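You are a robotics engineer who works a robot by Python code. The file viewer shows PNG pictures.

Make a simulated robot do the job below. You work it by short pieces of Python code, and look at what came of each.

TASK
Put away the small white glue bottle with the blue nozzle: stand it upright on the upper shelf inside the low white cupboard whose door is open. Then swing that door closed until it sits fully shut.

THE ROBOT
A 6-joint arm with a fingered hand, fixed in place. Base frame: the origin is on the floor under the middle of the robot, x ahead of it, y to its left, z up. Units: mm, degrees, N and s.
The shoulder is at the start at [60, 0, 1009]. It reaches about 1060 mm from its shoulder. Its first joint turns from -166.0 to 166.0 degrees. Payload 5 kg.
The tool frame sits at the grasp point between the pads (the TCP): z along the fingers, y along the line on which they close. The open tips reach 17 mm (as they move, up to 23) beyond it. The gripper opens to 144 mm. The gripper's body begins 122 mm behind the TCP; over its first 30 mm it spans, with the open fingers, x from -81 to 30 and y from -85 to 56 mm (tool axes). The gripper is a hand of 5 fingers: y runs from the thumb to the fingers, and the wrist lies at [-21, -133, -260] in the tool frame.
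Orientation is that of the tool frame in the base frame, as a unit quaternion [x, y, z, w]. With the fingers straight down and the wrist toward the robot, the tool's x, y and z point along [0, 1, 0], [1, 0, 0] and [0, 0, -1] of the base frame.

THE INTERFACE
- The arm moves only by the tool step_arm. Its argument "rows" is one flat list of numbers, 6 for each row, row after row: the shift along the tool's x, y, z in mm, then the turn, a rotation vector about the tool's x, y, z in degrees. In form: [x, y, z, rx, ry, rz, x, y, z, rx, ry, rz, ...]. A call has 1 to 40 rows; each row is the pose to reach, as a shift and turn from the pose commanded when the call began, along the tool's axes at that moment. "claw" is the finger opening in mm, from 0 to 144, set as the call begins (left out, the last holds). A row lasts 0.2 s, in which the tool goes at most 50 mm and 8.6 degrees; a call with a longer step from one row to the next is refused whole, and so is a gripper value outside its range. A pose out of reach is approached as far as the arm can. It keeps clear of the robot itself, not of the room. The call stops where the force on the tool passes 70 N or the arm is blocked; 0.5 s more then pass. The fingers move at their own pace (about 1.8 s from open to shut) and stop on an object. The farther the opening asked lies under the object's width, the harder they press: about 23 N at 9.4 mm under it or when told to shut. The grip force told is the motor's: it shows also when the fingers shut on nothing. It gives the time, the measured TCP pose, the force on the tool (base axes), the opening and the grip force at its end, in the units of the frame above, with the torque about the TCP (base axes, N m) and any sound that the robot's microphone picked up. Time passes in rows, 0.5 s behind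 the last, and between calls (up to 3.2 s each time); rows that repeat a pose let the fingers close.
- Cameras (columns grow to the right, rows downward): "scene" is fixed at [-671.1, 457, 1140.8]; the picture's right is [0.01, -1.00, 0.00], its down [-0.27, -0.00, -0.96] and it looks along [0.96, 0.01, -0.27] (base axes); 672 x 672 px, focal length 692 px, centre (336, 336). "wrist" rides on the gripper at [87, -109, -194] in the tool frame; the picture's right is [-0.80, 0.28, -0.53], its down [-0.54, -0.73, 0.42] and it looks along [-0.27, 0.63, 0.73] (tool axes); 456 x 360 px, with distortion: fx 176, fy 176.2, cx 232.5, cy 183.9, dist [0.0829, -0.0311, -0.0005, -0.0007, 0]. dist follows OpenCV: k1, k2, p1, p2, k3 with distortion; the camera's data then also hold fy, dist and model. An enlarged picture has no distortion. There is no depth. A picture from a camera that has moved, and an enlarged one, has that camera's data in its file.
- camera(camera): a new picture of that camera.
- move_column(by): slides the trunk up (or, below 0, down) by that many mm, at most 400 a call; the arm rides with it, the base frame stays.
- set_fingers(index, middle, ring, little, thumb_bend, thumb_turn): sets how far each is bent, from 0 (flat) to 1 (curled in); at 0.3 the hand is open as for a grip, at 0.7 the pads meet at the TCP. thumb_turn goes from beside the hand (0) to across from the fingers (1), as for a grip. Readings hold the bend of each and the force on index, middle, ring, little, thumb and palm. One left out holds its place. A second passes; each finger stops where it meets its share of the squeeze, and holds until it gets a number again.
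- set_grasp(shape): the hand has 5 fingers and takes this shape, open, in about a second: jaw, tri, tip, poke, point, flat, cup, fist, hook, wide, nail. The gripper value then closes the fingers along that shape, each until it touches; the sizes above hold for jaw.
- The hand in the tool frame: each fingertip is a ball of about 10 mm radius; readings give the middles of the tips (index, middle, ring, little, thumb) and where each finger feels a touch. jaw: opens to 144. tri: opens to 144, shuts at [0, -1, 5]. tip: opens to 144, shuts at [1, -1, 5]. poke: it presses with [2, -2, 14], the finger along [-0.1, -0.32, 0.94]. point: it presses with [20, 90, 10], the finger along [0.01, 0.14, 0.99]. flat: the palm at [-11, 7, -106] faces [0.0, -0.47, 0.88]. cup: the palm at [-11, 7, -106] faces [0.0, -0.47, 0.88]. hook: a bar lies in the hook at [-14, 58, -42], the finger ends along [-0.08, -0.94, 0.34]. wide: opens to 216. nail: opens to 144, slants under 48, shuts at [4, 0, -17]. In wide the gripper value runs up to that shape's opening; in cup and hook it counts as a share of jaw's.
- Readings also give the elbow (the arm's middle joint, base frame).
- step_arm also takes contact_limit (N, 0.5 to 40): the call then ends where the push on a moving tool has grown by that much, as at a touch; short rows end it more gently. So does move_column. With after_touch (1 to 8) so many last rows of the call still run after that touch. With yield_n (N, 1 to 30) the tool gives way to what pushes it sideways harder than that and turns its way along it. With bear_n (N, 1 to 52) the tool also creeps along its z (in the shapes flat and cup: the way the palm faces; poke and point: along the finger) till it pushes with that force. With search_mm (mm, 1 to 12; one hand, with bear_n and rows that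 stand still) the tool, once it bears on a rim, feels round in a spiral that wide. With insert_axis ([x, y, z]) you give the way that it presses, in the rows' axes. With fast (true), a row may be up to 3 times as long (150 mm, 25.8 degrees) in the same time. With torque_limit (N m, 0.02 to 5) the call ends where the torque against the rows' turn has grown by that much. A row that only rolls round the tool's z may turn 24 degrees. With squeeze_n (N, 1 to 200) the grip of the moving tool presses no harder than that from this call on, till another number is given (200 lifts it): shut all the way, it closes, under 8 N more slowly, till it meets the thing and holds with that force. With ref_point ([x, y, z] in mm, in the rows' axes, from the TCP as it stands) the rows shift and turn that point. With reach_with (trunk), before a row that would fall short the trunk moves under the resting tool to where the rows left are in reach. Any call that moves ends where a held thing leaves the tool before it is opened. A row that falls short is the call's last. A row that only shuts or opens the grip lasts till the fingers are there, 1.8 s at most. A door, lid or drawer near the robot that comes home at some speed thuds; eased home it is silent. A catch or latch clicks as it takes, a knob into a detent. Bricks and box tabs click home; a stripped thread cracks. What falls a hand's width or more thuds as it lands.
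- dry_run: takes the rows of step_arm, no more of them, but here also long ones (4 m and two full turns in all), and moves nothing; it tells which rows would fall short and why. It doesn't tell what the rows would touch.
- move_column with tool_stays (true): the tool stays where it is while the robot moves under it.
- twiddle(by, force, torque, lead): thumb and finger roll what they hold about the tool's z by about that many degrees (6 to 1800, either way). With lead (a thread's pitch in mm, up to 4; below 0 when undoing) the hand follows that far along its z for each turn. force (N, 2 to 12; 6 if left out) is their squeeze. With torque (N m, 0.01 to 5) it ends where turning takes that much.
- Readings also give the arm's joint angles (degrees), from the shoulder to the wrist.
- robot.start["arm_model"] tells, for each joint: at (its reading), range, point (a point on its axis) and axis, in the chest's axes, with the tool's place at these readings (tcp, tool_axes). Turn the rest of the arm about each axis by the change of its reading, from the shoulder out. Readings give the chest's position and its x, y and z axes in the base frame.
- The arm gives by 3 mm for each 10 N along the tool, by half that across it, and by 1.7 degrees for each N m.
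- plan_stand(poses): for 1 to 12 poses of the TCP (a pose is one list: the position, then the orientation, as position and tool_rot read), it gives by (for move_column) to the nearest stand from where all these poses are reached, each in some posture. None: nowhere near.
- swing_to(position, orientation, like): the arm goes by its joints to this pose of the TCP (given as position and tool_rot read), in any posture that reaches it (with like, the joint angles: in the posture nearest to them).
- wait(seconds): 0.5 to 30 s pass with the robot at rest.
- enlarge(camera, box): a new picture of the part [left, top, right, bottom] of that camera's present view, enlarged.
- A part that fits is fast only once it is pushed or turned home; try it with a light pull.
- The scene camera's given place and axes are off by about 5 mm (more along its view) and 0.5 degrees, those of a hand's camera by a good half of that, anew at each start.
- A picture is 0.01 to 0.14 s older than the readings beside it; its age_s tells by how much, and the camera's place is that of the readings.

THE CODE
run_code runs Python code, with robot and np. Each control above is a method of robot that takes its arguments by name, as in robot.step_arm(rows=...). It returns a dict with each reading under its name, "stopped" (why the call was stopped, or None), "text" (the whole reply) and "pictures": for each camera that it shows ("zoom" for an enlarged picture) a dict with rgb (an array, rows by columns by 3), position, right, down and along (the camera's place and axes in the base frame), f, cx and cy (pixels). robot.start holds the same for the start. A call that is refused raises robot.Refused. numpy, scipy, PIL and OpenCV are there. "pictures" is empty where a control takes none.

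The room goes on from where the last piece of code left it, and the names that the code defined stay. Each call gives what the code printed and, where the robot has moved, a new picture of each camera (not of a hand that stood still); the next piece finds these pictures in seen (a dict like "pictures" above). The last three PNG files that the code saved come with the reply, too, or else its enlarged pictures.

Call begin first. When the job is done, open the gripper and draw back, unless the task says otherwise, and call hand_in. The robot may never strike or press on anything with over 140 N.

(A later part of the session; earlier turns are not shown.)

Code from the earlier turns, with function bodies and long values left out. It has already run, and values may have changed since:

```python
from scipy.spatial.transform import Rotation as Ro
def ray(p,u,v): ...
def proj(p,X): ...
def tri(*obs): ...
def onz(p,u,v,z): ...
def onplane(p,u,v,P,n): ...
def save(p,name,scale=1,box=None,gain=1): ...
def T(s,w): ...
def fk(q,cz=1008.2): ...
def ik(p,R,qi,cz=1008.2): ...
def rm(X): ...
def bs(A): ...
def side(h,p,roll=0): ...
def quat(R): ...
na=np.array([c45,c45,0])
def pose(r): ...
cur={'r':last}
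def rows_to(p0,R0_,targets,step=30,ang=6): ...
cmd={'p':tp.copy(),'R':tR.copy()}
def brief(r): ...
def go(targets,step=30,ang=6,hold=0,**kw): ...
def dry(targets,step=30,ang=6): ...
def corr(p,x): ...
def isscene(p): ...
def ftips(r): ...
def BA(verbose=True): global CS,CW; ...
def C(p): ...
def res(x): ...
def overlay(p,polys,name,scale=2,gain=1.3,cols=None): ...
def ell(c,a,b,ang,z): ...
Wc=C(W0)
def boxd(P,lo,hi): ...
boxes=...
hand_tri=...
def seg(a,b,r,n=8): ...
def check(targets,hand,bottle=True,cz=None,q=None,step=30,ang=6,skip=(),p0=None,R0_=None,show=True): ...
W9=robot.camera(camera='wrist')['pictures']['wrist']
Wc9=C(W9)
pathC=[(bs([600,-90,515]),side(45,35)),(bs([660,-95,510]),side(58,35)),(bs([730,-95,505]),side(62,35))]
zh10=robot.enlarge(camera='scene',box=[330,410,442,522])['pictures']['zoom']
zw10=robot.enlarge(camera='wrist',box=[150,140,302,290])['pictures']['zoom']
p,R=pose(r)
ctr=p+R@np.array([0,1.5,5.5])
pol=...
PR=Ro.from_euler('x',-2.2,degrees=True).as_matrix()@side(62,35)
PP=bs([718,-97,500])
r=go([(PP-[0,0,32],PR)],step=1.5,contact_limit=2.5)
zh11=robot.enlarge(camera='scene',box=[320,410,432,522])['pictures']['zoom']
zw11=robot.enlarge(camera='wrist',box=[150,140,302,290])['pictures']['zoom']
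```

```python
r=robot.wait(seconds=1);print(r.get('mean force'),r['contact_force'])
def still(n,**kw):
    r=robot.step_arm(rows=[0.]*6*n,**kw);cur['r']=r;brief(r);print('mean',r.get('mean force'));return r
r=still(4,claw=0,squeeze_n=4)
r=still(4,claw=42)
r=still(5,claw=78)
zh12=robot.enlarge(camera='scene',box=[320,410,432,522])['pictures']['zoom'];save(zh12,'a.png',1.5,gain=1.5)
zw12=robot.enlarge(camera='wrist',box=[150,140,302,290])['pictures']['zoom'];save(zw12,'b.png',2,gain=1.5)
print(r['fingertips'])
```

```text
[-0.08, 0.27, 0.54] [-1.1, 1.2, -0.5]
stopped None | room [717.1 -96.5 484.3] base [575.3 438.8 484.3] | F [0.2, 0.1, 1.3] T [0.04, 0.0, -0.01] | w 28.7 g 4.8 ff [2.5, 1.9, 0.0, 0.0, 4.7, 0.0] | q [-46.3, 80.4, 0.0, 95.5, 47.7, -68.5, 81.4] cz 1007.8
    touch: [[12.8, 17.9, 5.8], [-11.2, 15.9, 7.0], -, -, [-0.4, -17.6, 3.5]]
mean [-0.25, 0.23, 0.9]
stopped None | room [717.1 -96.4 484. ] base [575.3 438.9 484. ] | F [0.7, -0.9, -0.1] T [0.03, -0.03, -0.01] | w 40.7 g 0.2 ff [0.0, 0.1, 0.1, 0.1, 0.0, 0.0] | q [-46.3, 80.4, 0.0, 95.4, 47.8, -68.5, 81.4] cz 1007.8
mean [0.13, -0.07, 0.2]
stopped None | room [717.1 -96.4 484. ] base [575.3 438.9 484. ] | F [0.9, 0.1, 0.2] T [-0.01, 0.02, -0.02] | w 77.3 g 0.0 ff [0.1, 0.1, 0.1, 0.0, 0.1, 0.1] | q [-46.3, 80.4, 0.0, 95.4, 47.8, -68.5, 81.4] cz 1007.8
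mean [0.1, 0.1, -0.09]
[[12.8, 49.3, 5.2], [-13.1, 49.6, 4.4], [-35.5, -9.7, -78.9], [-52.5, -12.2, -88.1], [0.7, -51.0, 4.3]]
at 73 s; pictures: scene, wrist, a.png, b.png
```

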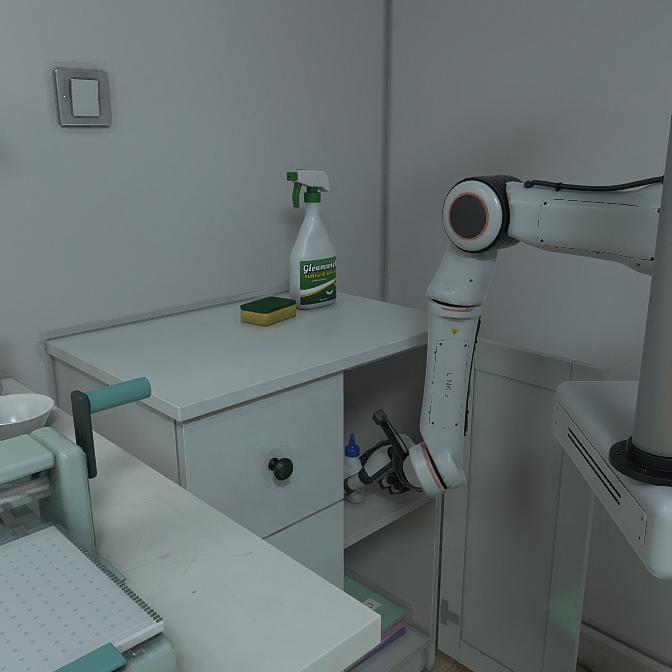

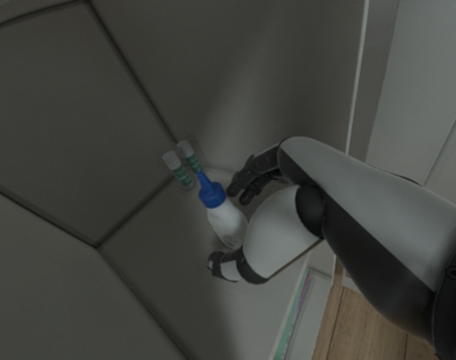

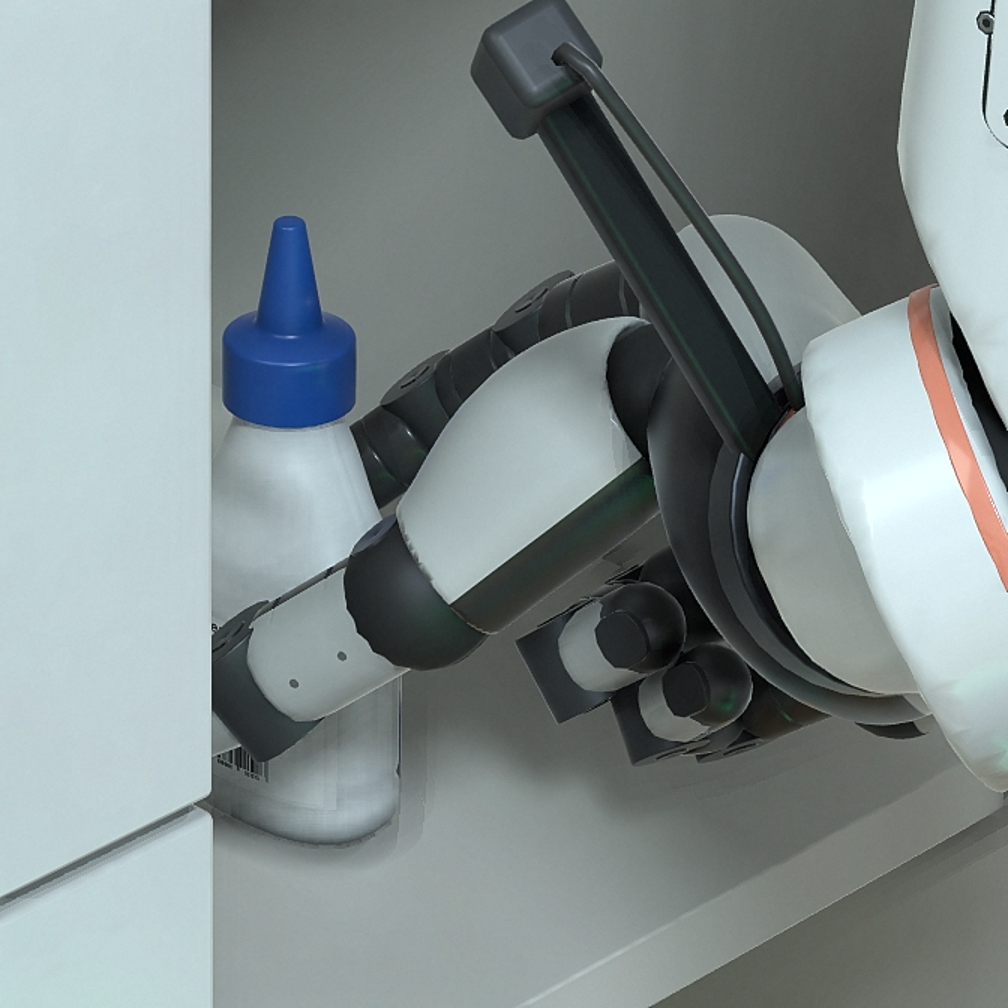

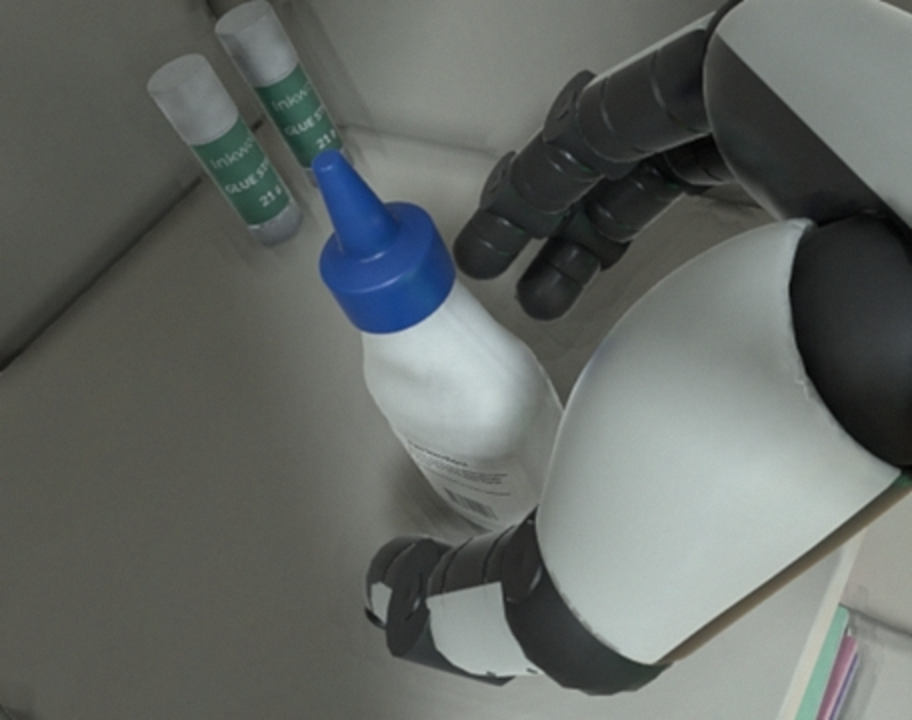

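```python
hand_open=[([12,50,5],12),([-12,50,5],12),([0,-51,4],13),([10,68,-25],14),([-14,68,-25],14),([0,-68,-25],15)]+hand_tri[5:]
boxes['bottle']=([690,-115,430],[752,-75,578])
out=[(bs([665,-99,510]),side(59,35)),(bs([600,-88,520]),side(45,35)),(bs([520,-70,545]),side(27,35))]
check(out,hand_open,bottle=False)
r=go(out,step=12,ang=2.5,contact_limit=5,hold=1)
```

```text
[665. -99. 510.] q [-47.8  76.4   0.  106.4  52.3 -76.8  90.3] err 0.0 dq 6 wrist [414.1 -24.2 641.8] [('hand-bottle', 15), ('hand-rside', 31), ('hand-shelf', 32), ('hand-drawers', 33)]
[600. -88. 520.] q [-59.7  74.7   0.  111.9  77.  -78.4  95.3] err 0.0 dq 8 wrist [374.6  45.3 651.8] [('hand-bottle', 27), ('hand-rside', 40), ('hand-door', 42), ('hand-drawers', 44)]
[520. -70. 545.] q [-73.9  70.6   0.  114.7 107.6 -74.1  93.7] err 0.0 dq 10 wrist [346.8 126.4 676.8] [('hand-drawers', 44), ('fore-plat', 62), ('hand-door', 65), ('hand-rside', 79)]
stopped None | room [520.8 -70.6 543.3] base [418.2 318.3 543.3] | F [0.0, 0.1, -0.1] T [0.04, -0.02, -0.01] | w 77.8 g 0.0 ff [0.0, 0.1, 0.0, 0.0, 0.0, 0.0] | q [-73.7, 70.6, 0.0, 114.8, 107.1, -74.0, 93.8] cz 1008.5
at 82 s; pictures: scene, wrist
```

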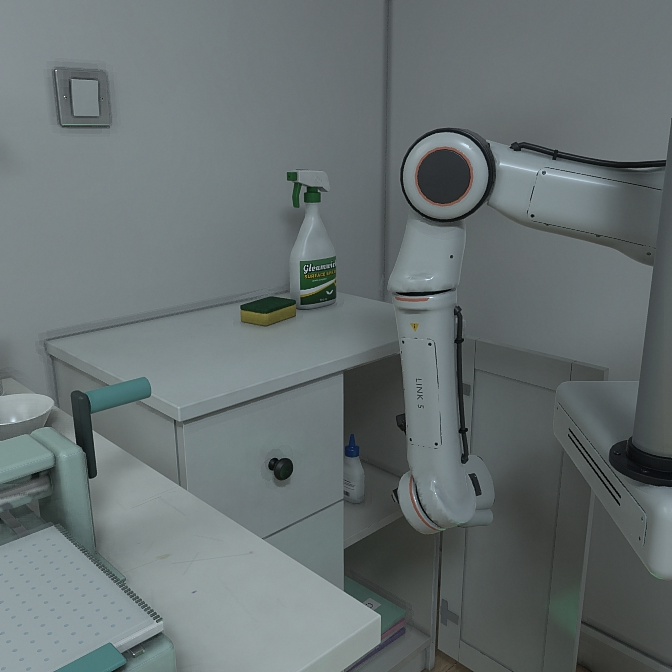

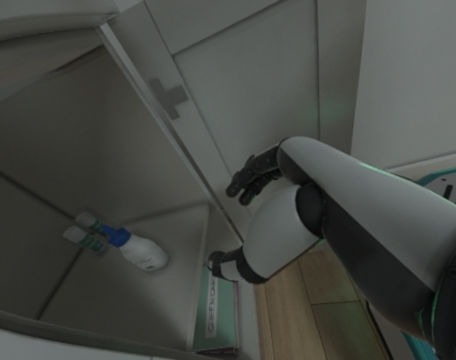

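```python
W13=seen['wrist']
up=[(bs([505,-50,750]),side(27,35)),(bs([505,-50,960]),side(27,35))]
check(up,hand_open,bottle=False)
r=go(up,step=25,hold=1)
W14=robot.camera(camera='wrist')['pictures']['wrist'];save(W14,'a.png',3,gain=1.4)
```

```text
[505. -50. 750.] q [-78.1  34.5   0.  135.  120.  -75.3  76.6] err 0.0 dq 5 wrist [331.8 146.4 881.8] [('hand-top', 55), ('hand-drawers', 65), ('fore-plat', 73), ('hand-plat', 76)]
[505. -50. 960.] q [-78.1  -0.6   0.  137.2 137.1 -86.7  46.6] err 0.0 dq 6 wrist [ 331.8  146.4 1091.8] [('hand-top', 49), ('hand-drawers', 66), ('hand-plat', 76), ('fore-plat', 93)]
stopped None | room [504.7 -49.6 959.9] base [391.9 321.8 959.9] | F [0.7, -0.4, 0.3] T [0.0, 0.03, 0.0] | w 77.8 g 0.0 ff [0.0, 0.1, 0.0, 0.0, 0.0, 0.0] | q [-77.9, -1.1, 0.0, 137.5, 137.1, -86.4, 46.0] cz 1008.4
at 87 s; pictures: scene, wrist, a.png
```

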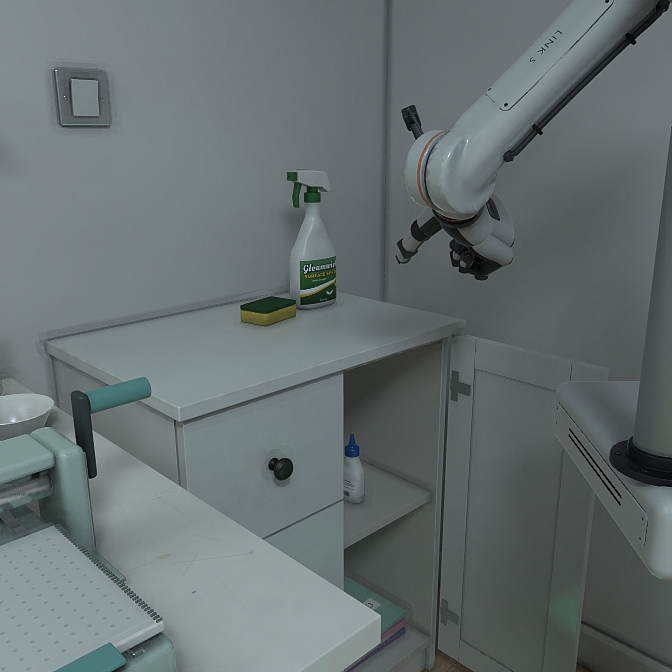

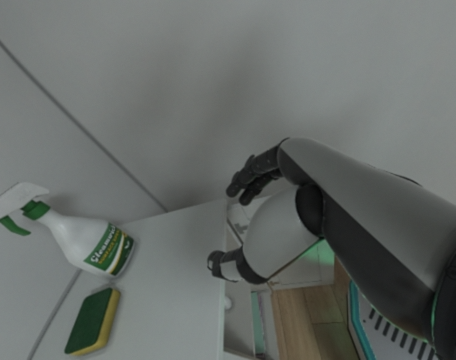

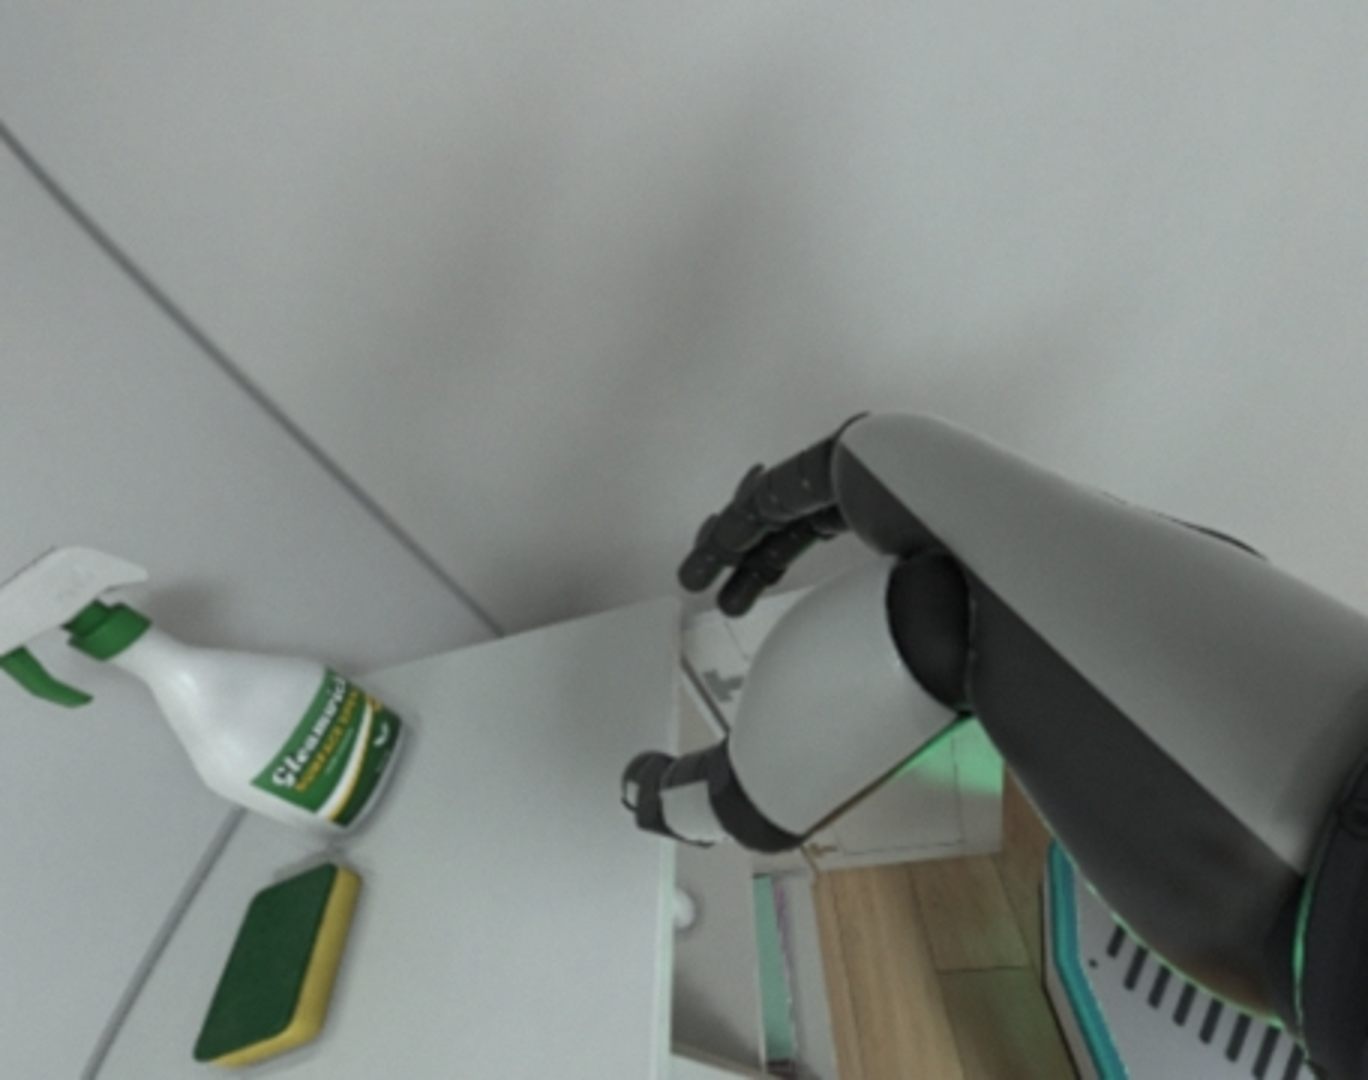

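```python
Wc14=C(W14)
print('door bottom',[rm(onz(Wc14,u/3,v/3,60)) for u,v in [(818,870),(1000,852)]])
print('door top',[rm(onz(Wc,u/3,v/3,771)) for u,v in [(420,545),(443,541),(502,862),(523,853)]])
H=np.array([600.,-240])
def contact(th,r_,z,off):
    t=np.radians(th);return np.r_[H+r_*np.array([-np.sin(t),np.cos(t)])+off*np.array([-np.cos(t),-np.sin(t)]),z]
hand_shut=[([12,10,5],11),([-12,10,5],11),([0,-11,4],12),([10,40,-20],14),([-14,40,-20],14),([0,-40,-22],15)]+hand_tri[5:]
del boxes['bottle']
for cz in (1008,800,720):
  for qi in (np.array(cur['r']['joint angles']),np.array([0,0,0,120,0,60,100.])):
    print(cz);q=qi
    for th,h,pi in [(100,130,55),(90,127,55),(75,115,55),(60,102,55),(45,88,55),(30,73,52),(15,59,48),(0,47,42)]:
        p=bs(contact(th,190,738,35));q,e=ik(p,side(h,pi),q,cz);pts=fk(q,cz)[2]
        print('  ',th,q,round(e,1),'wrist',pts[5],rm(pts[5])[:2],'elbow',pts[3])
```

```text
door bottom [array([ 606.3, -237. ,   60. ]), array([ 306.3, -235.1,   60. ])]
door top [array([ 586.7, -231.6,  771. ]), array([ 588.2, -251.6,  771. ]), array([ 303.7, -232.1,  771. ]), array([ 302.4, -248.6,  771. ])]
1008
   100 [  16.3   35.5    0.   114.1   45.4   67.2 -112.2] 0.0 wrist [ 518.7 -134.6  938.9] [ 271.6 -461.9] elbow [ 287.4  -66.9 1273.2]
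   90 [  15.7   31.5    0.   122.2   51.9   63.3 -114.7] 0.0 wrist [ 478.2 -117.9  938.9] [ 254.7 -421.5] elbow [ 269.5  -59.3 1289.4]
   75 [  13.    23.9    0.   137.7   73.5   54.9 -120.5] 0.0 wrist [396.5 -78.2 938.9] [ 225.1 -335.7] elbow [ 234.   -40.6 1315.7]
   60 [   4.9   20.     0.   147.    98.6   49.6 -125.6] 17.4 wrist [346.7 -24.7 936.3] [ 227.7 -262.6] elbow [ 216.7  -13.7 1327.2]
   45 [ -11.6   19.3    0.   147.   128.8   39.2 -123.5] 60.1 wrist [342.7  57.8 939.7] [ 283.2 -201.4] elbow [ 210.4   30.6 1329.1]
   30 [ -27.7   22.2    0.   147.   164.    41.4 -131.3] 74.5 wrist [312.  132.4 925. ] [ 314.2 -127. ] elbow [ 210.2   78.8 1320.8]
   15 [ -32.7   35.3    0.   147.   164.    68.9 -131.2] 102.3 wrist [277.4 139.8 862.6] [295.  -97.2] elbow [ 258.6  127.6 1274.1]
   0 [ -36.8   42.1    0.   147.   164.    86.6 -129. ] 136.3 wrist [251.8 143.6 833.3] [279.6 -76.5] elbow [ 272.7  159.1 1244.6]
1008
   100 [ 16.3  35.5   0.  114.1 -97.9 -67.2 104.5] 0.0 wrist [ 518.7 -134.6  938.9] [ 271.6 -461.9] elbow [ 287.4  -66.9 1273.3]
   90 [ 15.7  31.5   0.  122.2 -93.8 -63.3  99.6] 0.0 wrist [ 478.2 -117.9  938.9] [ 254.8 -421.5] elbow [ 269.5  -59.3 1289.4]
   75 [ 13.1  23.9   0.  137.7 -77.4 -54.9  88.6] 0.0 wrist [396.6 -78.2 938.9] [ 225.1 -335.7] elbow [ 233.9  -40.6 1315.7]
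   60 [  4.9  20.    0.  147.  -55.4 -49.6  80.4] 17.4 wrist [346.7 -24.7 936.3] [ 227.7 -262.6] elbow [ 216.7  -13.7 1327.2]
   45 [-11.6  19.3   0.  147.  -31.  -39.2  76.7] 60.1 wrist [342.8  57.9 939.8] [ 283.3 -201.5] elbow [ 210.3   30.6 1329.1]
   30 [-41.8  19.8   0.  147.   39.5 -39.4  50.6] 63.0 wrist [274.6 192.1 937.1] [330.  -58.4] elbow [ 176.5  104.4 1327.7]
   15 [-59.   24.2   0.  147.   70.8 -56.   60.9] 14.3 wrist [204.7 241.9 915.4] [315.8  26.3] elbow [ 152.5  154.8 1314.8]
   0 [-65.8  31.    0.  138.   88.2 -62.6  66.1] 0.0 wrist [195.8 303.2 896.3] [352.8  76. ] elbow [ 147.8  196.5 1291.4]
800
   100 [ 16.3  12.8   0.  111.3  28.7  84.1 -93.9] 0.0 wrist [ 518.7 -134.6  938.9] [ 271.6 -461.9] elbow [ 171.5  -33.  1136.4]
   90 [ 15.7   6.5   0.  119.2  32.2  79.8 -92. ] 0.0 wrist [ 478.2 -117.9  938.9] [ 254.7 -421.6] elbow [ 135.9  -21.7 1147.1]
   75 [ 13.   -7.    0.  134.3  42.9  66.5 -81.8] 0.0 wrist [396.5 -78.2 938.9] [ 225.1 -335.7] elbow [  55.3    0.7 1156.1]
   60 [  4.1 -21.4   0.  146.7  53.   48.6 -63.6] 0.0 wrist [323.7 -19.2 938.9] [ 215.3 -242.5] elbow [ -32.9    6.4 1143.8]
   45 [-15.5 -27.4   0.  147.   35.8  26.3 -12.5] 30.5 wrist [298.5  66.  963.8] [ 257.8 -164.4] elbow [ -64.   -34.5 1132.2]
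   30 [-40.8 -26.5   0.  147.  -51.7  23.5 102.5] 33.8 wrist [249.4 163.6 959.7] [292.  -60.6] elbow [ -33.2  -80.3 1134.3]
   15 [-58.2 -18.    0.  147.  -88.9  43.7 152.8] 5.3 wrist [202.5 230.6 921. ] [306.3  19.8] elbow [  21.6  -61.3 1148.7]
   0 [-65.8  -4.3   0.  138.8 -96.6  59.  169.4] 0.0 wrist [195.7 303.3 896.3] [352.8  76. ] elbow [  64.7   11.3 1155.9]
800
   100 [ 16.3  12.8   0.  111.3  28.7  84.1 -93.9] 0.0 wrist [ 518.7 -134.6  938.9] [ 271.6 -461.9] elbow [ 171.5  -33.  1136.4]
   90 [ 15.7   6.5   0.  119.2  32.2  79.8 -92. ] 0.0 wrist [ 478.2 -117.9  938.9] [ 254.7 -421.6] elbow [ 135.9  -21.7 1147.1]
   75 [ 13.   -7.    0.  134.3  42.9  66.5 -81.8] 0.0 wrist [396.5 -78.2 938.9] [ 225.1 -335.7] elbow [  55.3    0.7 1156.1]
   60 [  4.1 -21.4   0.  146.7  53.   48.6 -63.6] 0.0 wrist [323.7 -19.2 938.9] [ 215.3 -242.5] elbow [ -32.9    6.4 1143.8]
   45 [-15.5 -27.4   0.  147.   35.8  26.3 -12.5] 30.5 wrist [298.5  66.  963.8] [ 257.8 -164.4] elbow [ -64.   -34.5 1132.2]
   30 [-40.8 -26.5   0.  147.  -51.7  23.5 102.5] 33.8 wrist [249.4 163.6 959.7] [292.  -60.6] elbow [ -33.2  -80.3 1134.3]
   15 [-58.2 -18.    0.  147.  -88.9  43.7 152.8] 5.3 wrist [202.5 230.6 921. ] [306.3  19.8] elbow [  21.6  -61.3 1148.7]
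   0 [-65.8  -4.3   0.  138.8 -96.6  59.  169.4] 0.0 wrist [195.7 303.3 896.3] [352.8  76. ] elbow [  64.7   11.3 1155.9]
720
   100 [ 16.3   7.7   0.  105.6  23.   92.6 -88.5] 0.0 wrist [ 518.7 -134.6  938.9] [ 271.6 -461.9] elbow [ 142.3  -24.4 1065.5]
   90 [ 15.7   1.    0.  113.5  25.8  88.4 -85.6] 0.0 wrist [ 478.2 -117.9  938.9] [ 254.7 -421.6] elbow [ 103.1  -12.5 1073.2]
   75 [ 13.  -13.4   0.  127.9  33.8  74.8 -72.1] 0.0 wrist [396.5 -78.2 938.9] [ 225.1 -335.7] elbow [  17.     9.6 1073.4]
   60 [  4.1 -28.    0.  139.2  38.4  57.1 -49. ] 0.0 wrist [323.8 -19.2 938.9] [ 215.3 -242.5] elbow [ -71.8    9.2 1050.8]
   45 [-15.7 -38.7   0.  145.6  22.4  33.9  -0.2] 0.0 wrist [264.9  57.6 938.9] [ 228.  -146.6] elbow [-123.9  -51.9 1020.8]
   30 [-40.7 -38.    0.  146.5 -41.8  30.1  88. ] 0.0 wrist [222.1 139.6 929.9] [255.8 -58.3] elbow [ -82.2 -122.2 1023. ]
   15 [-58.1 -26.6   0.  141.5 -75.3  48.9 131.2] 0.0 wrist [199.8 225.1 917.1] [300.5  17.9] elbow [  -5.7 -104.9 1054. ]
   0 [-65.8 -12.6   0.  133.7 -87.6  63.  151.5] 0.0 wrist [195.8 303.2 896.3] [352.8  76. ] elbow [  43.4  -36.  1073.9]
720
   100 [ 16.3   7.7   0.  105.6  23.   92.6 -88.5] 0.0 wrist [ 518.7 -134.6  938.9] [ 271.6 -461.9] elbow [ 142.3  -24.4 1065.5]
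   90 [ 15.7   1.    0.  113.5  25.8  88.4 -85.6] 0.0 wrist [ 478.2 -117.9  938.9] [ 254.7 -421.6] elbow [ 103.1  -12.5 1073.2]
   75 [ 13.  -13.4   0.  127.9  33.8  74.8 -72.1] 0.0 wrist [396.5 -78.2 938.9] [ 225.1 -335.7] elbow [  17.     9.6 1073.4]
   60 [  4.1 -28.    0.  139.2  38.4  57.1 -49. ] 0.0 wrist [323.8 -19.2 938.9] [ 215.3 -242.5] elbow [ -71.8    9.2 1050.8]
   45 [-15.7 -38.7   0.  145.6  22.4  33.9  -0.2] 0.0 wrist [264.9  57.6 938.9] [ 228.  -146.6] elbow [-123.9  -51.9 1020.8]
   30 [-40.7 -38.    0.  146.5 -41.8  30.1  88. ] 0.0 wrist [222.1 139.6 929.9] [255.8 -58.3] elbow [ -82.2 -122.2 1023. ]
   15 [-58.1 -26.6   0.  141.5 -75.3  48.9 131.2] 0.0 wrist [199.8 225.1 917.1] [300.5  17.9] elbow [  -5.7 -104.9 1054. ]
   0 [-65.8 -12.6   0.  133.7 -87.6  63.  151.5] 0.0 wrist [195.8 303.2 896.3] [352.8  76. ] elbow [  43.4  -36.  1073.9]
at 87 s; pictures: none, as the robot has not moved
```

```python
v=np.array([21,133,260.]);v/=np.linalg.norm(v)
xv=np.array([1.,0,0]);xv-=v*(xv@v);xv/=np.linalg.norm(xv);Bv=np.stack([xv,np.cross(v,xv),v],1)
def upr(h,P,roll=0): return side(h,P,roll)@Bv.T
def extent(R,n,hand=hand_shut):
    d=[(R@np.array(c))@n+r_ for c,r_ in hand[:-2]];return np.round(d,0)
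for cz in (1008,850):
  for qi in (np.array([0,20,0,120,-90,-60,100.]),np.array([0,0,0,120,60,60,-100.])):
    print(cz);q=qi
    for th,h,pi in [(100,135,62),(90,133,62),(75,120,62),(60,105,62),(45,90,62),(30,75,60),(15,60,57),(0,45,55)]:
        p=bs(contact(th,185,738,35));R=upr(h,pi);q,e=ik(p,R,q,cz);pts=fk(q,cz)[2]
        print('  ',th,q,round(e,1),'wrist',pts[5],rm(pts[5])[:2],'elbow',pts[3])
R=upr(45,55);print(extent(R,na),[(R@np.array(c))[2].round(0) for c,_ in hand_shut], rm(R@np.array([87,-109,-194])))
```

```text
1008
   100 [   1.5   36.9    0.    99.6 -133.3  -67.6  135.8] 0.0 wrist [613.9 -14.7 996.7] [ 423.7 -444.5] elbow [ 303.3   -6.6 1267.4]
   90 [   0.2   33.1    0.   106.4 -132.6  -63.1  135. ] 0.0 wrist [581.8  -2.  996.7] [ 410.  -412.8] elbow [ 285.5   -1.  1283.1]
   75 [  -1.5   26.2    0.   118.4 -128.3  -52.   137.7] 0.0 wrist [520.   12.2 996.7] [ 376.4 -359.1] elbow [ 250.5    4.9 1308.4]
   60 [  -5.7   19.8    0.   129.1 -121.5  -39.9  141.7] 0.0 wrist [459.8  39.6 996.7] [ 353.2 -297.1] elbow [ 215.5   15.3 1327.7]
   45 [ -13.2   15.1    0.   136.6 -112.8  -27.4  147. ] 0.0 wrist [408.8  81.7 996.7] [ 346.8 -231.3] elbow [ 186.1   29.4 1339.5]
   30 [-22.4  13.2   0.  140.9 -93.1 -16.  144. ] 0.0 wrist [368.  126.9 991.7] [ 349.9 -170.5] elbow [ 169.6   45.1 1343.6]
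   15 [-32.8  14.2   0.  141.5 -29.9  -8.  100.1] 0.0 wrist [336.1 178.4 983.7] [ 363.8 -111.6] elbow [ 164.4   67.4 1341.5]
   0 [-43.   17.8   0.  137.1  58.9 -12.4  36.1] 0.0 wrist [319.2 241.7 978. ] [396.6 -54.8] elbow [ 166.1   99.  1333. ]
1008
   100 [  1.5  36.9   0.   99.6   9.7  67.6 -81.2] 0.0 wrist [613.9 -14.7 996.7] [ 423.7 -444.5] elbow [ 303.3   -6.6 1267.4]
   90 [  0.2  33.1   0.  106.4  13.2  63.1 -79.2] 0.0 wrist [581.8  -2.  996.7] [ 410.  -412.8] elbow [ 285.5   -1.  1283.1]
   75 [ -1.5  26.2   0.  118.4  24.3  52.  -69.7] 0.0 wrist [520.   12.2 996.7] [ 376.3 -359.1] elbow [ 250.6    4.9 1308.4]
   60 [ -5.7  19.8   0.  129.1  38.   39.9 -58.8] 0.0 wrist [459.8  39.6 996.7] [ 353.1 -297.2] elbow [ 215.5   15.3 1327.7]
   45 [-13.2  15.1   0.  136.6  53.3  27.4 -46.9] 0.0 wrist [408.8  81.6 996.7] [ 346.8 -231.3] elbow [ 186.1   29.4 1339.5]
   30 [-22.4  13.2   0.  140.9  78.8  16.  -44.1] 0.0 wrist [368.  126.8 991.7] [ 349.9 -170.5] elbow [ 169.6   45.1 1343.6]
   15 [-32.8  14.2   0.  141.5 146.1   8.  -83.9] 0.0 wrist [336.1 178.3 983.7] [ 363.8 -111.6] elbow [ 164.4   67.4 1341.5]
   0 [-43.   17.8   0.  137.1  58.9 -12.4  36.1] 0.0 wrist [319.2 241.7 978. ] [396.6 -54.8] elbow [ 166.1   99.  1333. ]
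850
   100 [   1.5   23.3    0.    95.4 -129.9  -87.5  151.6] 0.0 wrist [613.9 -14.7 996.7] [ 423.7 -444.5] elbow [ 235.4   -4.8 1159.5]
   90 [   0.2   18.6    0.   102.2 -130.3  -83.6  151.9] 0.0 wrist [581.8  -2.  996.7] [ 410.  -412.8] elbow [ 209.3   -0.8 1173. ]
   75 [  -1.5    9.6    0.   114.1 -130.4  -73.   158.7] 0.0 wrist [520.   12.2 996.7] [ 376.4 -359.1] elbow [ 157.4    2.4 1192.3]
   60 [  -5.7    1.     0.   124.5 -131.4  -61.4  169.9] 0.0 wrist [459.8  39.6 996.7] [ 353.2 -297.1] elbow [ 104.9    4.3 1203.2]
   45 [  -9.3   -5.     0.   134.9 -126.3  -47.2  172. ] 30.6 wrist [403.   56.1 973. ] [ 324.6 -245.3] elbow [  67.5    1.1 1206. ]
   30 [ -16.3   -7.5    0.   142.5 -115.9  -31.   172. ] 53.0 wrist [357.4  87.1 943.6] [ 314.3 -191.1] elbow [  52.5   -2.3 1206. ]
   15 [ -29.    -7.2    0.   145.8 -102.4  -11.   172. ] 58.8 wrist [317.6 143.1 924.3] [ 325.8 -123.4] elbow [  54.7   -2.9 1206.1]
   0 [-43.   -4.5   0.  133.5 -31.1  25.  105.1] 0.0 wrist [319.2 241.7 978. ] [396.6 -54.8] elbow [  68.     7.7 1205.9]
850
   100 [  1.5  23.3   0.   95.4  -1.   87.5 -79.6] 0.0 wrist [613.9 -14.7 996.7] [ 423.7 -444.5] elbow [ 235.4   -4.8 1159.5]
   90 [  0.2  18.6   0.  102.2   1.6  83.6 -76.3] 0.0 wrist [581.8  -2.  996.7] [ 410.  -412.8] elbow [ 209.3   -0.7 1173. ]
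   75 [ -1.5   9.7   0.  114.1   9.   73.  -62. ] 0.0 wrist [520.   12.2 996.7] [ 376.4 -359.1] elbow [ 157.5    2.4 1192.3]
   60 [ -5.7   1.    0.  124.5  15.5  61.4 -43.2] 0.0 wrist [459.8  39.6 996.7] [ 353.2 -297.2] elbow [ 104.9    4.3 1203.2]
   45 [-13.2  -5.7   0.  131.7  18.2  49.4 -18.8] 0.0 wrist [408.8  81.6 996.7] [ 346.8 -231.3] elbow [  63.2    0.6 1206.1]
   30 [-22.4  -9.3   0.  136.   17.1  37.   10.1] 0.0 wrist [368.  126.8 991.7] [ 349.9 -170.6] elbow [  42.3   -7.3 1205.6]
   15 [-32.8  -9.2   0.  137.3   3.3  25.5  50.9] 0.0 wrist [336.1 178.3 983.7] [ 363.8 -111.6] elbow [  44.4  -10.  1205.6]
   0 [-43.   -4.5   0.  133.5 -31.1  25.  105.1] 0.0 wrist [319.2 241.7 978. ] [396.6 -54.8] elbow [  68.     7.7 1205.9]
[ 26.   5.  11.  23.   2.  -4.  10. -11. -42. -61. -54. -33.  -9. -22. -28. -15. -42. -71.] [np.float64(-2.0), np.float64(-14.0), np.float64(1.0), np.float64(5.0), np.float64(-8.0), np.float64(32.0), np.float64(29.0), np.float64(17.0), np.float64(13.0), np.float64(12.0), np.float64(-4.0), np.float64(4.0), np.float64(39.0), np.float64(69.0), np.float64(100.0), np.float64(70.0), np.float64(110.0), np.float64(153.0), np.float64(235.0), np.float64(218.0)] [-39.5   8.7 235.5]
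at 87 s; pictures: none, as the robot has not moved
```

```python
VP=bs(contact(90,200,1000,55));VR=upr(130,75)
for cz in (1008,):
    qa=np.array(cur['r']['joint angles'])
    qb,e=ik(VP,VR,[0,20,0,100,10,60,-80],cz);print(qa,qb,e)
    for t in np.linspace(0,1,11):
        p,R,pts=fk(qa+(qb-qa)*t,cz);print(rm(p),'wrist',rm(pts[5]),'cam',rm(p+R@[87,-109,-194]))
prof=[(90,130,75),(75,120,73),(60,105,70),(45,90,68),(30,75,65),(15,60,61),(0,45,58)]
for cz in (850,800,750):
    q=qb;print(cz)
    for th,h,pi in prof:
        p=bs(contact(th,200,738,35));R=upr(h,pi);q,e=ik(p,R,q,cz);pts=fk(q,cz)[2]
        print('  ',th,q,round(e,1),'wrist',pts[5],rm(pts[5])[:2],'elbow',pts[3])
```

```text
[-77.9  -1.1   0.  137.5 137.1 -86.4  46. ] [ -1.9   5.9   0.   99.7 -10.4  87.7 -67. ] 2.374790815495053e-13
[503.7 -51.3 959.7] wrist [ 330.5  144.5 1092.6] cam [ 434.    85.5 1142.8]
[576.5 -39.5 968.2] wrist [ 369.3  112.5 1109.3] cam [ 481.1   69.7 1158.1]
[639.3 -30.  986.3] wrist [ 403.5   73.2 1126.6] cam [ 521.4   54.6 1176.1]
[ 684.6  -25.5 1006. ] wrist [ 431.7   27.2 1144.6] cam [ 550.9   38.6 1193.3]
[ 708.4  -29.6 1019.4] wrist [ 452.9  -24.3 1163.1] cam [ 567.    19.1 1205.7]
[ 709.1  -46.1 1021.9] wrist [ 466.   -80.1 1182.2] cam [ 568.7   -7.  1211.2]
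[ 686.8  -77.7 1013.7] wrist [ 470.2 -138.8 1201.7] cam [ 556.1  -42.5 1210.6]
[ 642.1 -124.4 1000. ] wrist [ 465.2 -198.8 1221.6] cam [ 530.2  -87.9 1207.9]
[ 576.4 -181.9  988.4] wrist [ 450.5 -258.6 1241.8] cam [ 492.6 -141.  1208.4]
[ 493.5 -242.   986.8] wrist [ 426.4 -316.5 1262.3] cam [ 446.2 -197.1 1216.7]
[ 400. -295. 1000.] wrist [ 393.2 -370.9 1283.1] cam [ 395.1 -251.  1234.8]
850
   90 [ -3.7   8.9   0.  111.3  -2.2  69.6 -63.2] 0.0 wrist [ 526.1   29.9 1021.1] [ 393.2 -350.9] elbow [ 152.6    5.8 1193.6]
   75 [ -6.7   2.6   0.  119.2   1.4  64.9 -50.3] 0.0 wrist [ 481.1   49.6 1018.3] [ 375.3 -305.1] elbow [ 114.6    6.3 1201.7]
   60 [-10.8  -3.3   0.  126.6   6.1  58.1 -31.4] 0.0 wrist [ 435.7   71.8 1013.4] [ 358.8 -257.3] elbow [  77.7    3.2 1205.6]
   45 [-18.2  -8.    0.  131.9   7.2  49.5  -6.6] 0.0 wrist [ 393.8  109.4 1009.7] [ 355.8 -201.1] elbow [  49.5   -3.5 1205.9]
   30 [-27.  -10.    0.  134.8   4.5  40.2  22.8] 0.0 wrist [ 359.4  152.6 1003.6] [ 362.1 -146.2] elbow [  39.3  -10.6 1205.4]
   15 [-36.5  -8.7   0.  135.1  -7.   31.3  59.9] 0.0 wrist [331.9 201.  994.3] [376.8 -92.6] elbow [  47.4   -9.2 1205.8]
   0 [-45.4  -3.3   0.  130.9 -31.   30.7 103.5] 0.0 wrist [317.6 261.3 986.5] [409.4 -39.8] elbow [  72.5   12.9 1205.6]
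800
   90 [ -3.7   5.9   0.  107.5  -5.9  77.7 -63.8] 0.0 wrist [ 526.1   29.9 1021.1] [ 393.2 -350.9] elbow [ 134.8    4.6 1148. ]
   75 [ -6.8  -0.6   0.  115.3  -2.7  73.2 -50.4] 0.0 wrist [ 481.1   49.6 1018.3] [ 375.3 -305.1] elbow [  94.8    3.9 1154.3]
   60 [-10.8  -6.9   0.  122.6   1.4  66.6 -30.7] 0.0 wrist [ 435.7   71.8 1013.4] [ 358.8 -257.3] elbow [  56.    -0.9 1156.1]
   45 [-18.2 -11.8   0.  127.8   2.1  58.4  -5.7] 0.0 wrist [ 393.8  109.4 1009.7] [ 355.8 -201.1] elbow [  27.2  -10.9 1154.5]
   30 [-27.  -14.    0.  130.7  -0.5  49.4  23.2] 0.0 wrist [ 359.4  152.6 1003.6] [ 362.1 -146.2] elbow [  17.2  -21.8 1152.9]
   15 [-36.5 -13.    0.  131.2  -9.8  40.8  57.6] 0.0 wrist [331.9 201.  994.3] [376.8 -92.6] elbow [  26.3  -24.8 1153.7]
   0 [-45.4  -7.6   0.  127.4 -28.5  39.2  95.7] 0.0 wrist [317.6 261.3 986.5] [409.4 -39.8] elbow [  53.8   -6.  1156. ]
750
   90 [ -3.7   3.9   0.  102.7  -9.7  86.  -64.9] 0.0 wrist [ 526.1   29.9 1021.1] [ 393.2 -350.9] elbow [ 122.5    3.8 1100.4]
   75 [ -6.8  -2.8   0.  110.5  -6.6  81.6 -51.1] 0.0 wrist [ 481.1   49.6 1018.3] [ 375.3 -305.1] elbow [  81.1    2.3 1105.4]
   60 [-10.8  -9.3   0.  117.7  -2.8  75.1 -30.8] 0.0 wrist [ 435.7   71.8 1013.4] [ 358.8 -257.3] elbow [  41.2   -3.8 1105.6]
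   45 [-18.2 -14.4   0.  122.8  -2.2  67.1  -5.7] 0.0 wrist [ 393.8  109.4 1009.7] [ 355.8 -201.1] elbow [  12.3  -15.7 1102.6]
   30 [-27.  -16.7   0.  125.7  -4.7  58.4  22.7] 0.0 wrist [ 359.4  152.6 1003.6] [ 362.1 -146.2] elbow [   2.5  -29.3 1100.3]
   15 [-36.5 -15.9   0.  126.4 -12.5  49.9  55.2] 0.0 wrist [331.9 201.  994.3] [376.8 -92.6] elbow [  11.8  -35.5 1101.1]
   0 [-45.4 -10.7   0.  122.9 -28.   47.8  89.7] 0.0 wrist [317.6 261.3 986.5] [409.4 -39.8] elbow [  40.4  -19.6 1105. ]
at 87 s; pictures: none, as the robot has not moved
```

```python
mid=[(bs([520,-120,1090]),side(42,40))]
qa=check(mid,hand_shut,bottle=False)
VP=bs(contact(90,200,1090,55))
qb,e=ik(VP,VR,[0,20,0,100,10,60,-80],1008);print(qa,qb,e)
for t in np.linspace(0,1,9):
    p,R,pts=fk(qa+(qb-qa)*t,1008);print(rm(p),'wrist',rm(pts[5]))
r=go(mid,step=25,ang=4,claw=0,squeeze_n=15,hold=3)
try:
    r=robot.swing_to(position=VP.tolist(),orientation=quat(VR),like=qb.tolist());cur['r']=r;brief(r);cmd['p'],cmd['R']=VP,VR
except robot.Refused as ex: print('refused',ex)
```

```text
[ 520. -120. 1090.] q [-58.7 -25.8   0.  135.8 132.2 -65.4  -4.8] err 0.0 dq 12 wrist [ 314.2   24.3 1240.9] [('hand-top', 180), ('hand-plat', 192), ('hand-drawers', 224), ('hand-door', 234)]
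[-58.7 -25.8   0.  135.8 132.2 -65.4  -4.8] [ -1.9   4.9   0.   88.4 -17.7 103.5 -70.5] 2.2942521924988293e-13
[ 520.  -120.  1089.6] wrist [ 314.2   24.3 1240.5]
[ 598.8 -109.9 1154.6] wrist [ 346.4   -6.9 1262.3]
[ 651.7  -94.9 1201.3] wrist [ 374.5  -45.  1282.7]
[ 677.6  -84.4 1216. ] wrist [ 397.3  -89.6 1301.6]
[ 675.7  -91.1 1197.4] wrist [ 413.4 -139.6 1319. ]
[ 644.2 -123.1 1157.5] wrist [ 421.9 -194.2 1334.9]
[ 582.6 -177.3 1115.8] wrist [ 421.7 -251.9 1349.2]
[ 496.6 -240.2 1090.3] wrist [ 412.3 -311.3 1361.9]
[ 400. -295. 1090.] wrist [ 393.2 -370.9 1373.1]
stopped None | room [ 520.4 -121.1 1089.9] base [ 453.6  282.4 1089.9] | F [-0.2, 0.2, -0.6] T [-0.02, 0.01, 0.04] | w 21.2 g 0.1 ff [0.1, 0.0, 0.0, 0.0, 0.0, 0.0] | q [-58.7, -26.0, 0.0, 135.9, 132.1, -65.3, -4.4] cz 1008.1
stopped None | room [ 400.  -294.8 1090.8] base [ 491.3   74.4 1090.8] | F [-0.6, 0.0, -0.7] T [0.0, 0.0, 0.02] | w 0.1 g 14.9 ff [0.1, 0.0, 0.1, 0.0, 0.0, 0.1] | q [-1.7, 4.5, 0.0, 88.7, -17.5, 103.3, -70.8] cz 1008.7
at 95 s; pictures: scene, wrist
```

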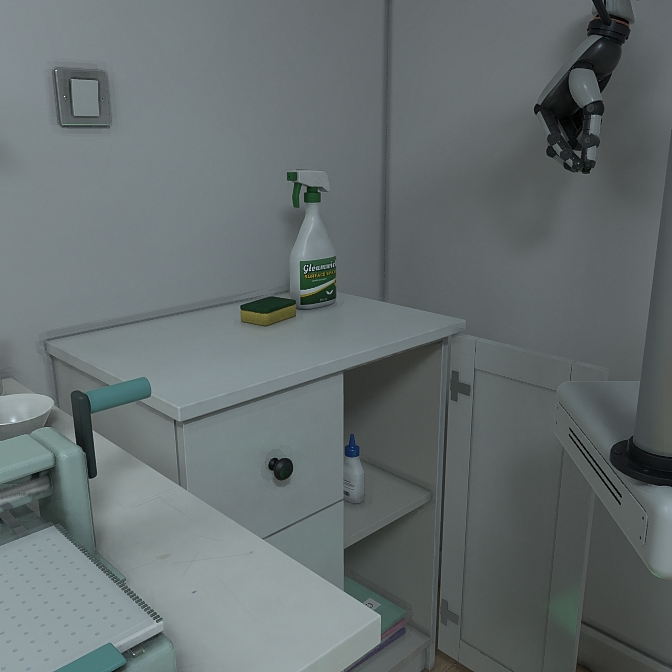

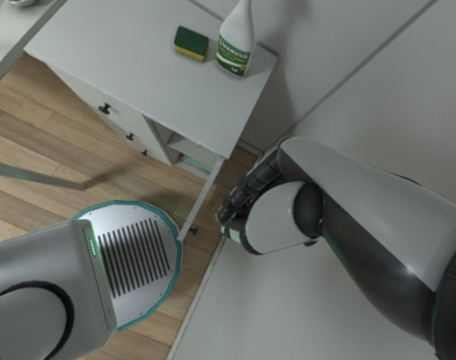

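```python
zA=robot.enlarge(camera='wrist',box=[140,145,266,255])['pictures']['zoom'];save(zA,'a.png',2,gain=1.3)
r=robot.move_column(by=-200);cur['r']=r;brief(r);cmd['p']=cmd['p']-[0,0,200]
zB=robot.enlarge(camera='wrist',box=[130,130,300,300])['pictures']['zoom'];save(zB,'b.png',2,gain=1.3)
print(zA['rgb'].shape,zB['rgb'].shape)
```

```text
stopped None | room [ 402.1 -293.9  890.9] base [492.1  76.5 890.9] | F [-0.2, -0.6, 0.2] T [-0.01, 0.03, -0.03] | w 0.1 g 15.1 ff [0.0, 0.0, 0.0, 0.0, 0.0, 0.1] | q [-1.8, 4.6, 0.0, 88.7, -17.4, 103.3, -70.8] cz 808.6
(360, 456, 3) (360, 456, 3)
at 98 s; pictures: scene, wrist, a.png, b.png
```

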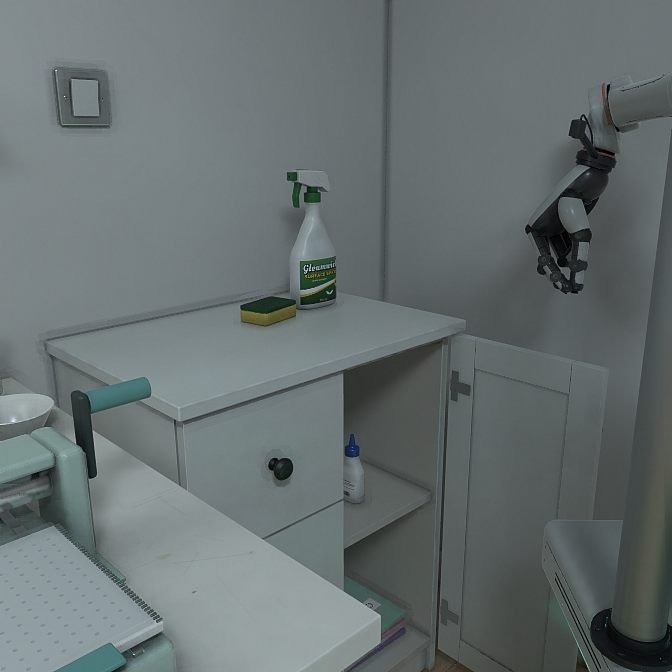

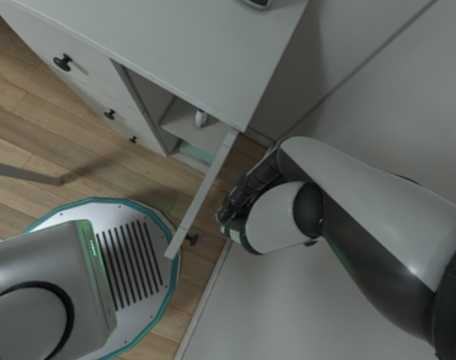

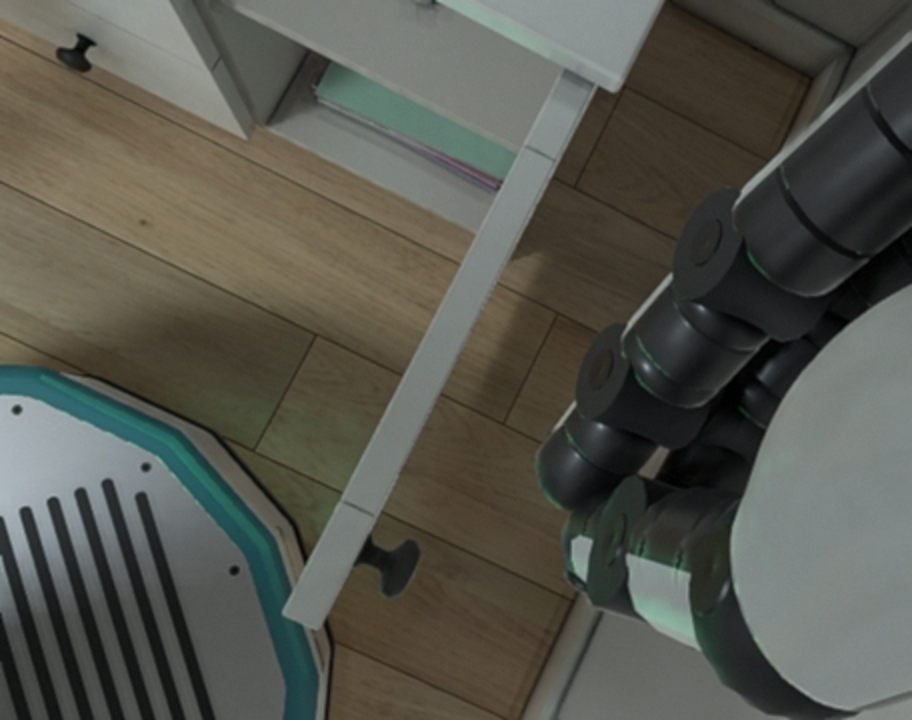

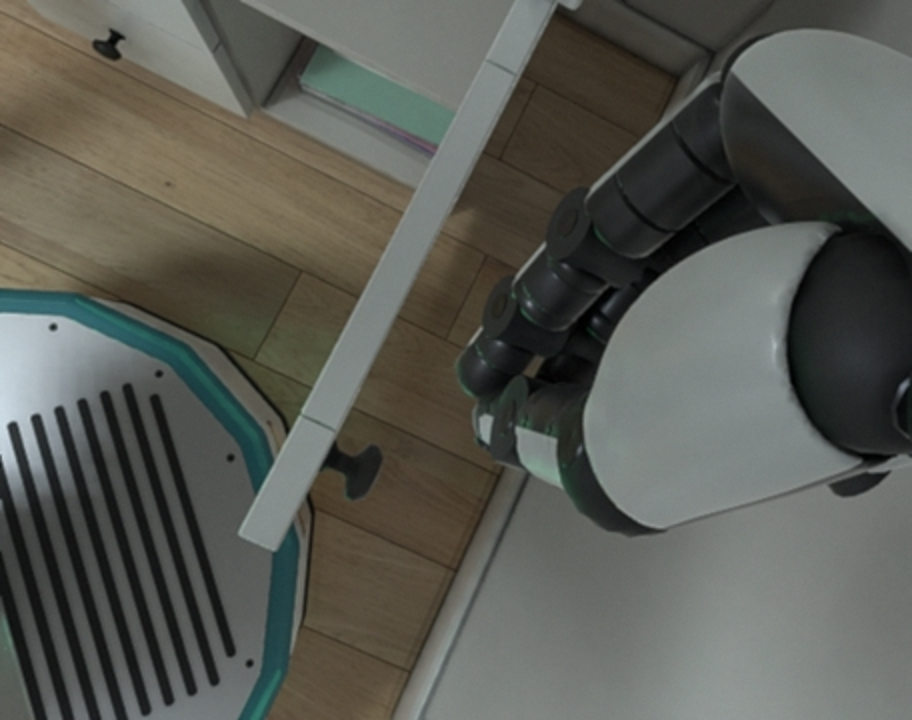

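```python
for n,a,b in [('free out',(316,628),(274,550)),('free in',(283,612),(239,534)),('joint out',(375,515),(334,430)),('joint2 out',(555,159),(516,74)),('joint2 in',(525,146),(486,61)),('knob',(401,568),(364,472)),('drawer corner',(247,138),(245,115))]:
    X,e=tri((C(zA),a[0]/2,a[1]/2),(C(zB),b[0]/2,b[1]/2));print(n,rm(X),e,'z=773:',rm(onz(C(zB),b[0]/2,b[1]/2,773)))
zs2=robot.enlarge(camera='scene',box=[430,260,630,460])['pictures']['zoom'];save(zs2,'a.png',1.5,gain=1.4)
print(rm(ftips(r)))
def extent(R,n,hand=hand_shut):
    return max((R@np.array(c))@n+r_ for c,r_ in hand[:6])
for th,h,pi in prof:
    t=np.radians(th);print(th,extent(upr(h,pi),bs([np.cos(t),np.sin(t),0])))
```

```text
free out [ 302.1 -246.5  771. ] [0.6 0.6] z=773: [ 302.6 -247.1  773. ]
free in [ 302.4 -230.3  771. ] [0.6 0.6] z=773: [ 302.8 -231.   773. ]
joint out [ 356.7 -246.9  773. ] [0.1 0.1] z=773: [ 356.7 -247.   773. ]
joint2 out [ 543.9 -248.   774.7] [0.4 0.4] z=773: [ 544.6 -248.4  773. ]
joint2 in [ 543.5 -232.1  772.4] [0.3 0.3] z=773: [ 543.3 -232.4  773. ]
knob [ 327.9 -272.9  645.5] [0.3 0.3] z=773: [ 346. -267.  773.]
drawer corner [587.2  33.5 152.8] [0.4 0.4] z=773: [ 465.4 -146.5  773. ]
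[[ 404.7 -281.1  886.1]
 [ 403.3 -305.3  882.4]
 [ 432.9 -347.6  969. ]
 [ 434.5 -366.1  972.2]
 [ 395.  -293.6  891.3]]
90 23.856142589527074
75 24.70624577449339
60 25.00683290661876
45 25.185942124792952
30 25.42213716286996
15 25.67547633234829
0 25.818614958764684
at 98 s; pictures: a.png
```

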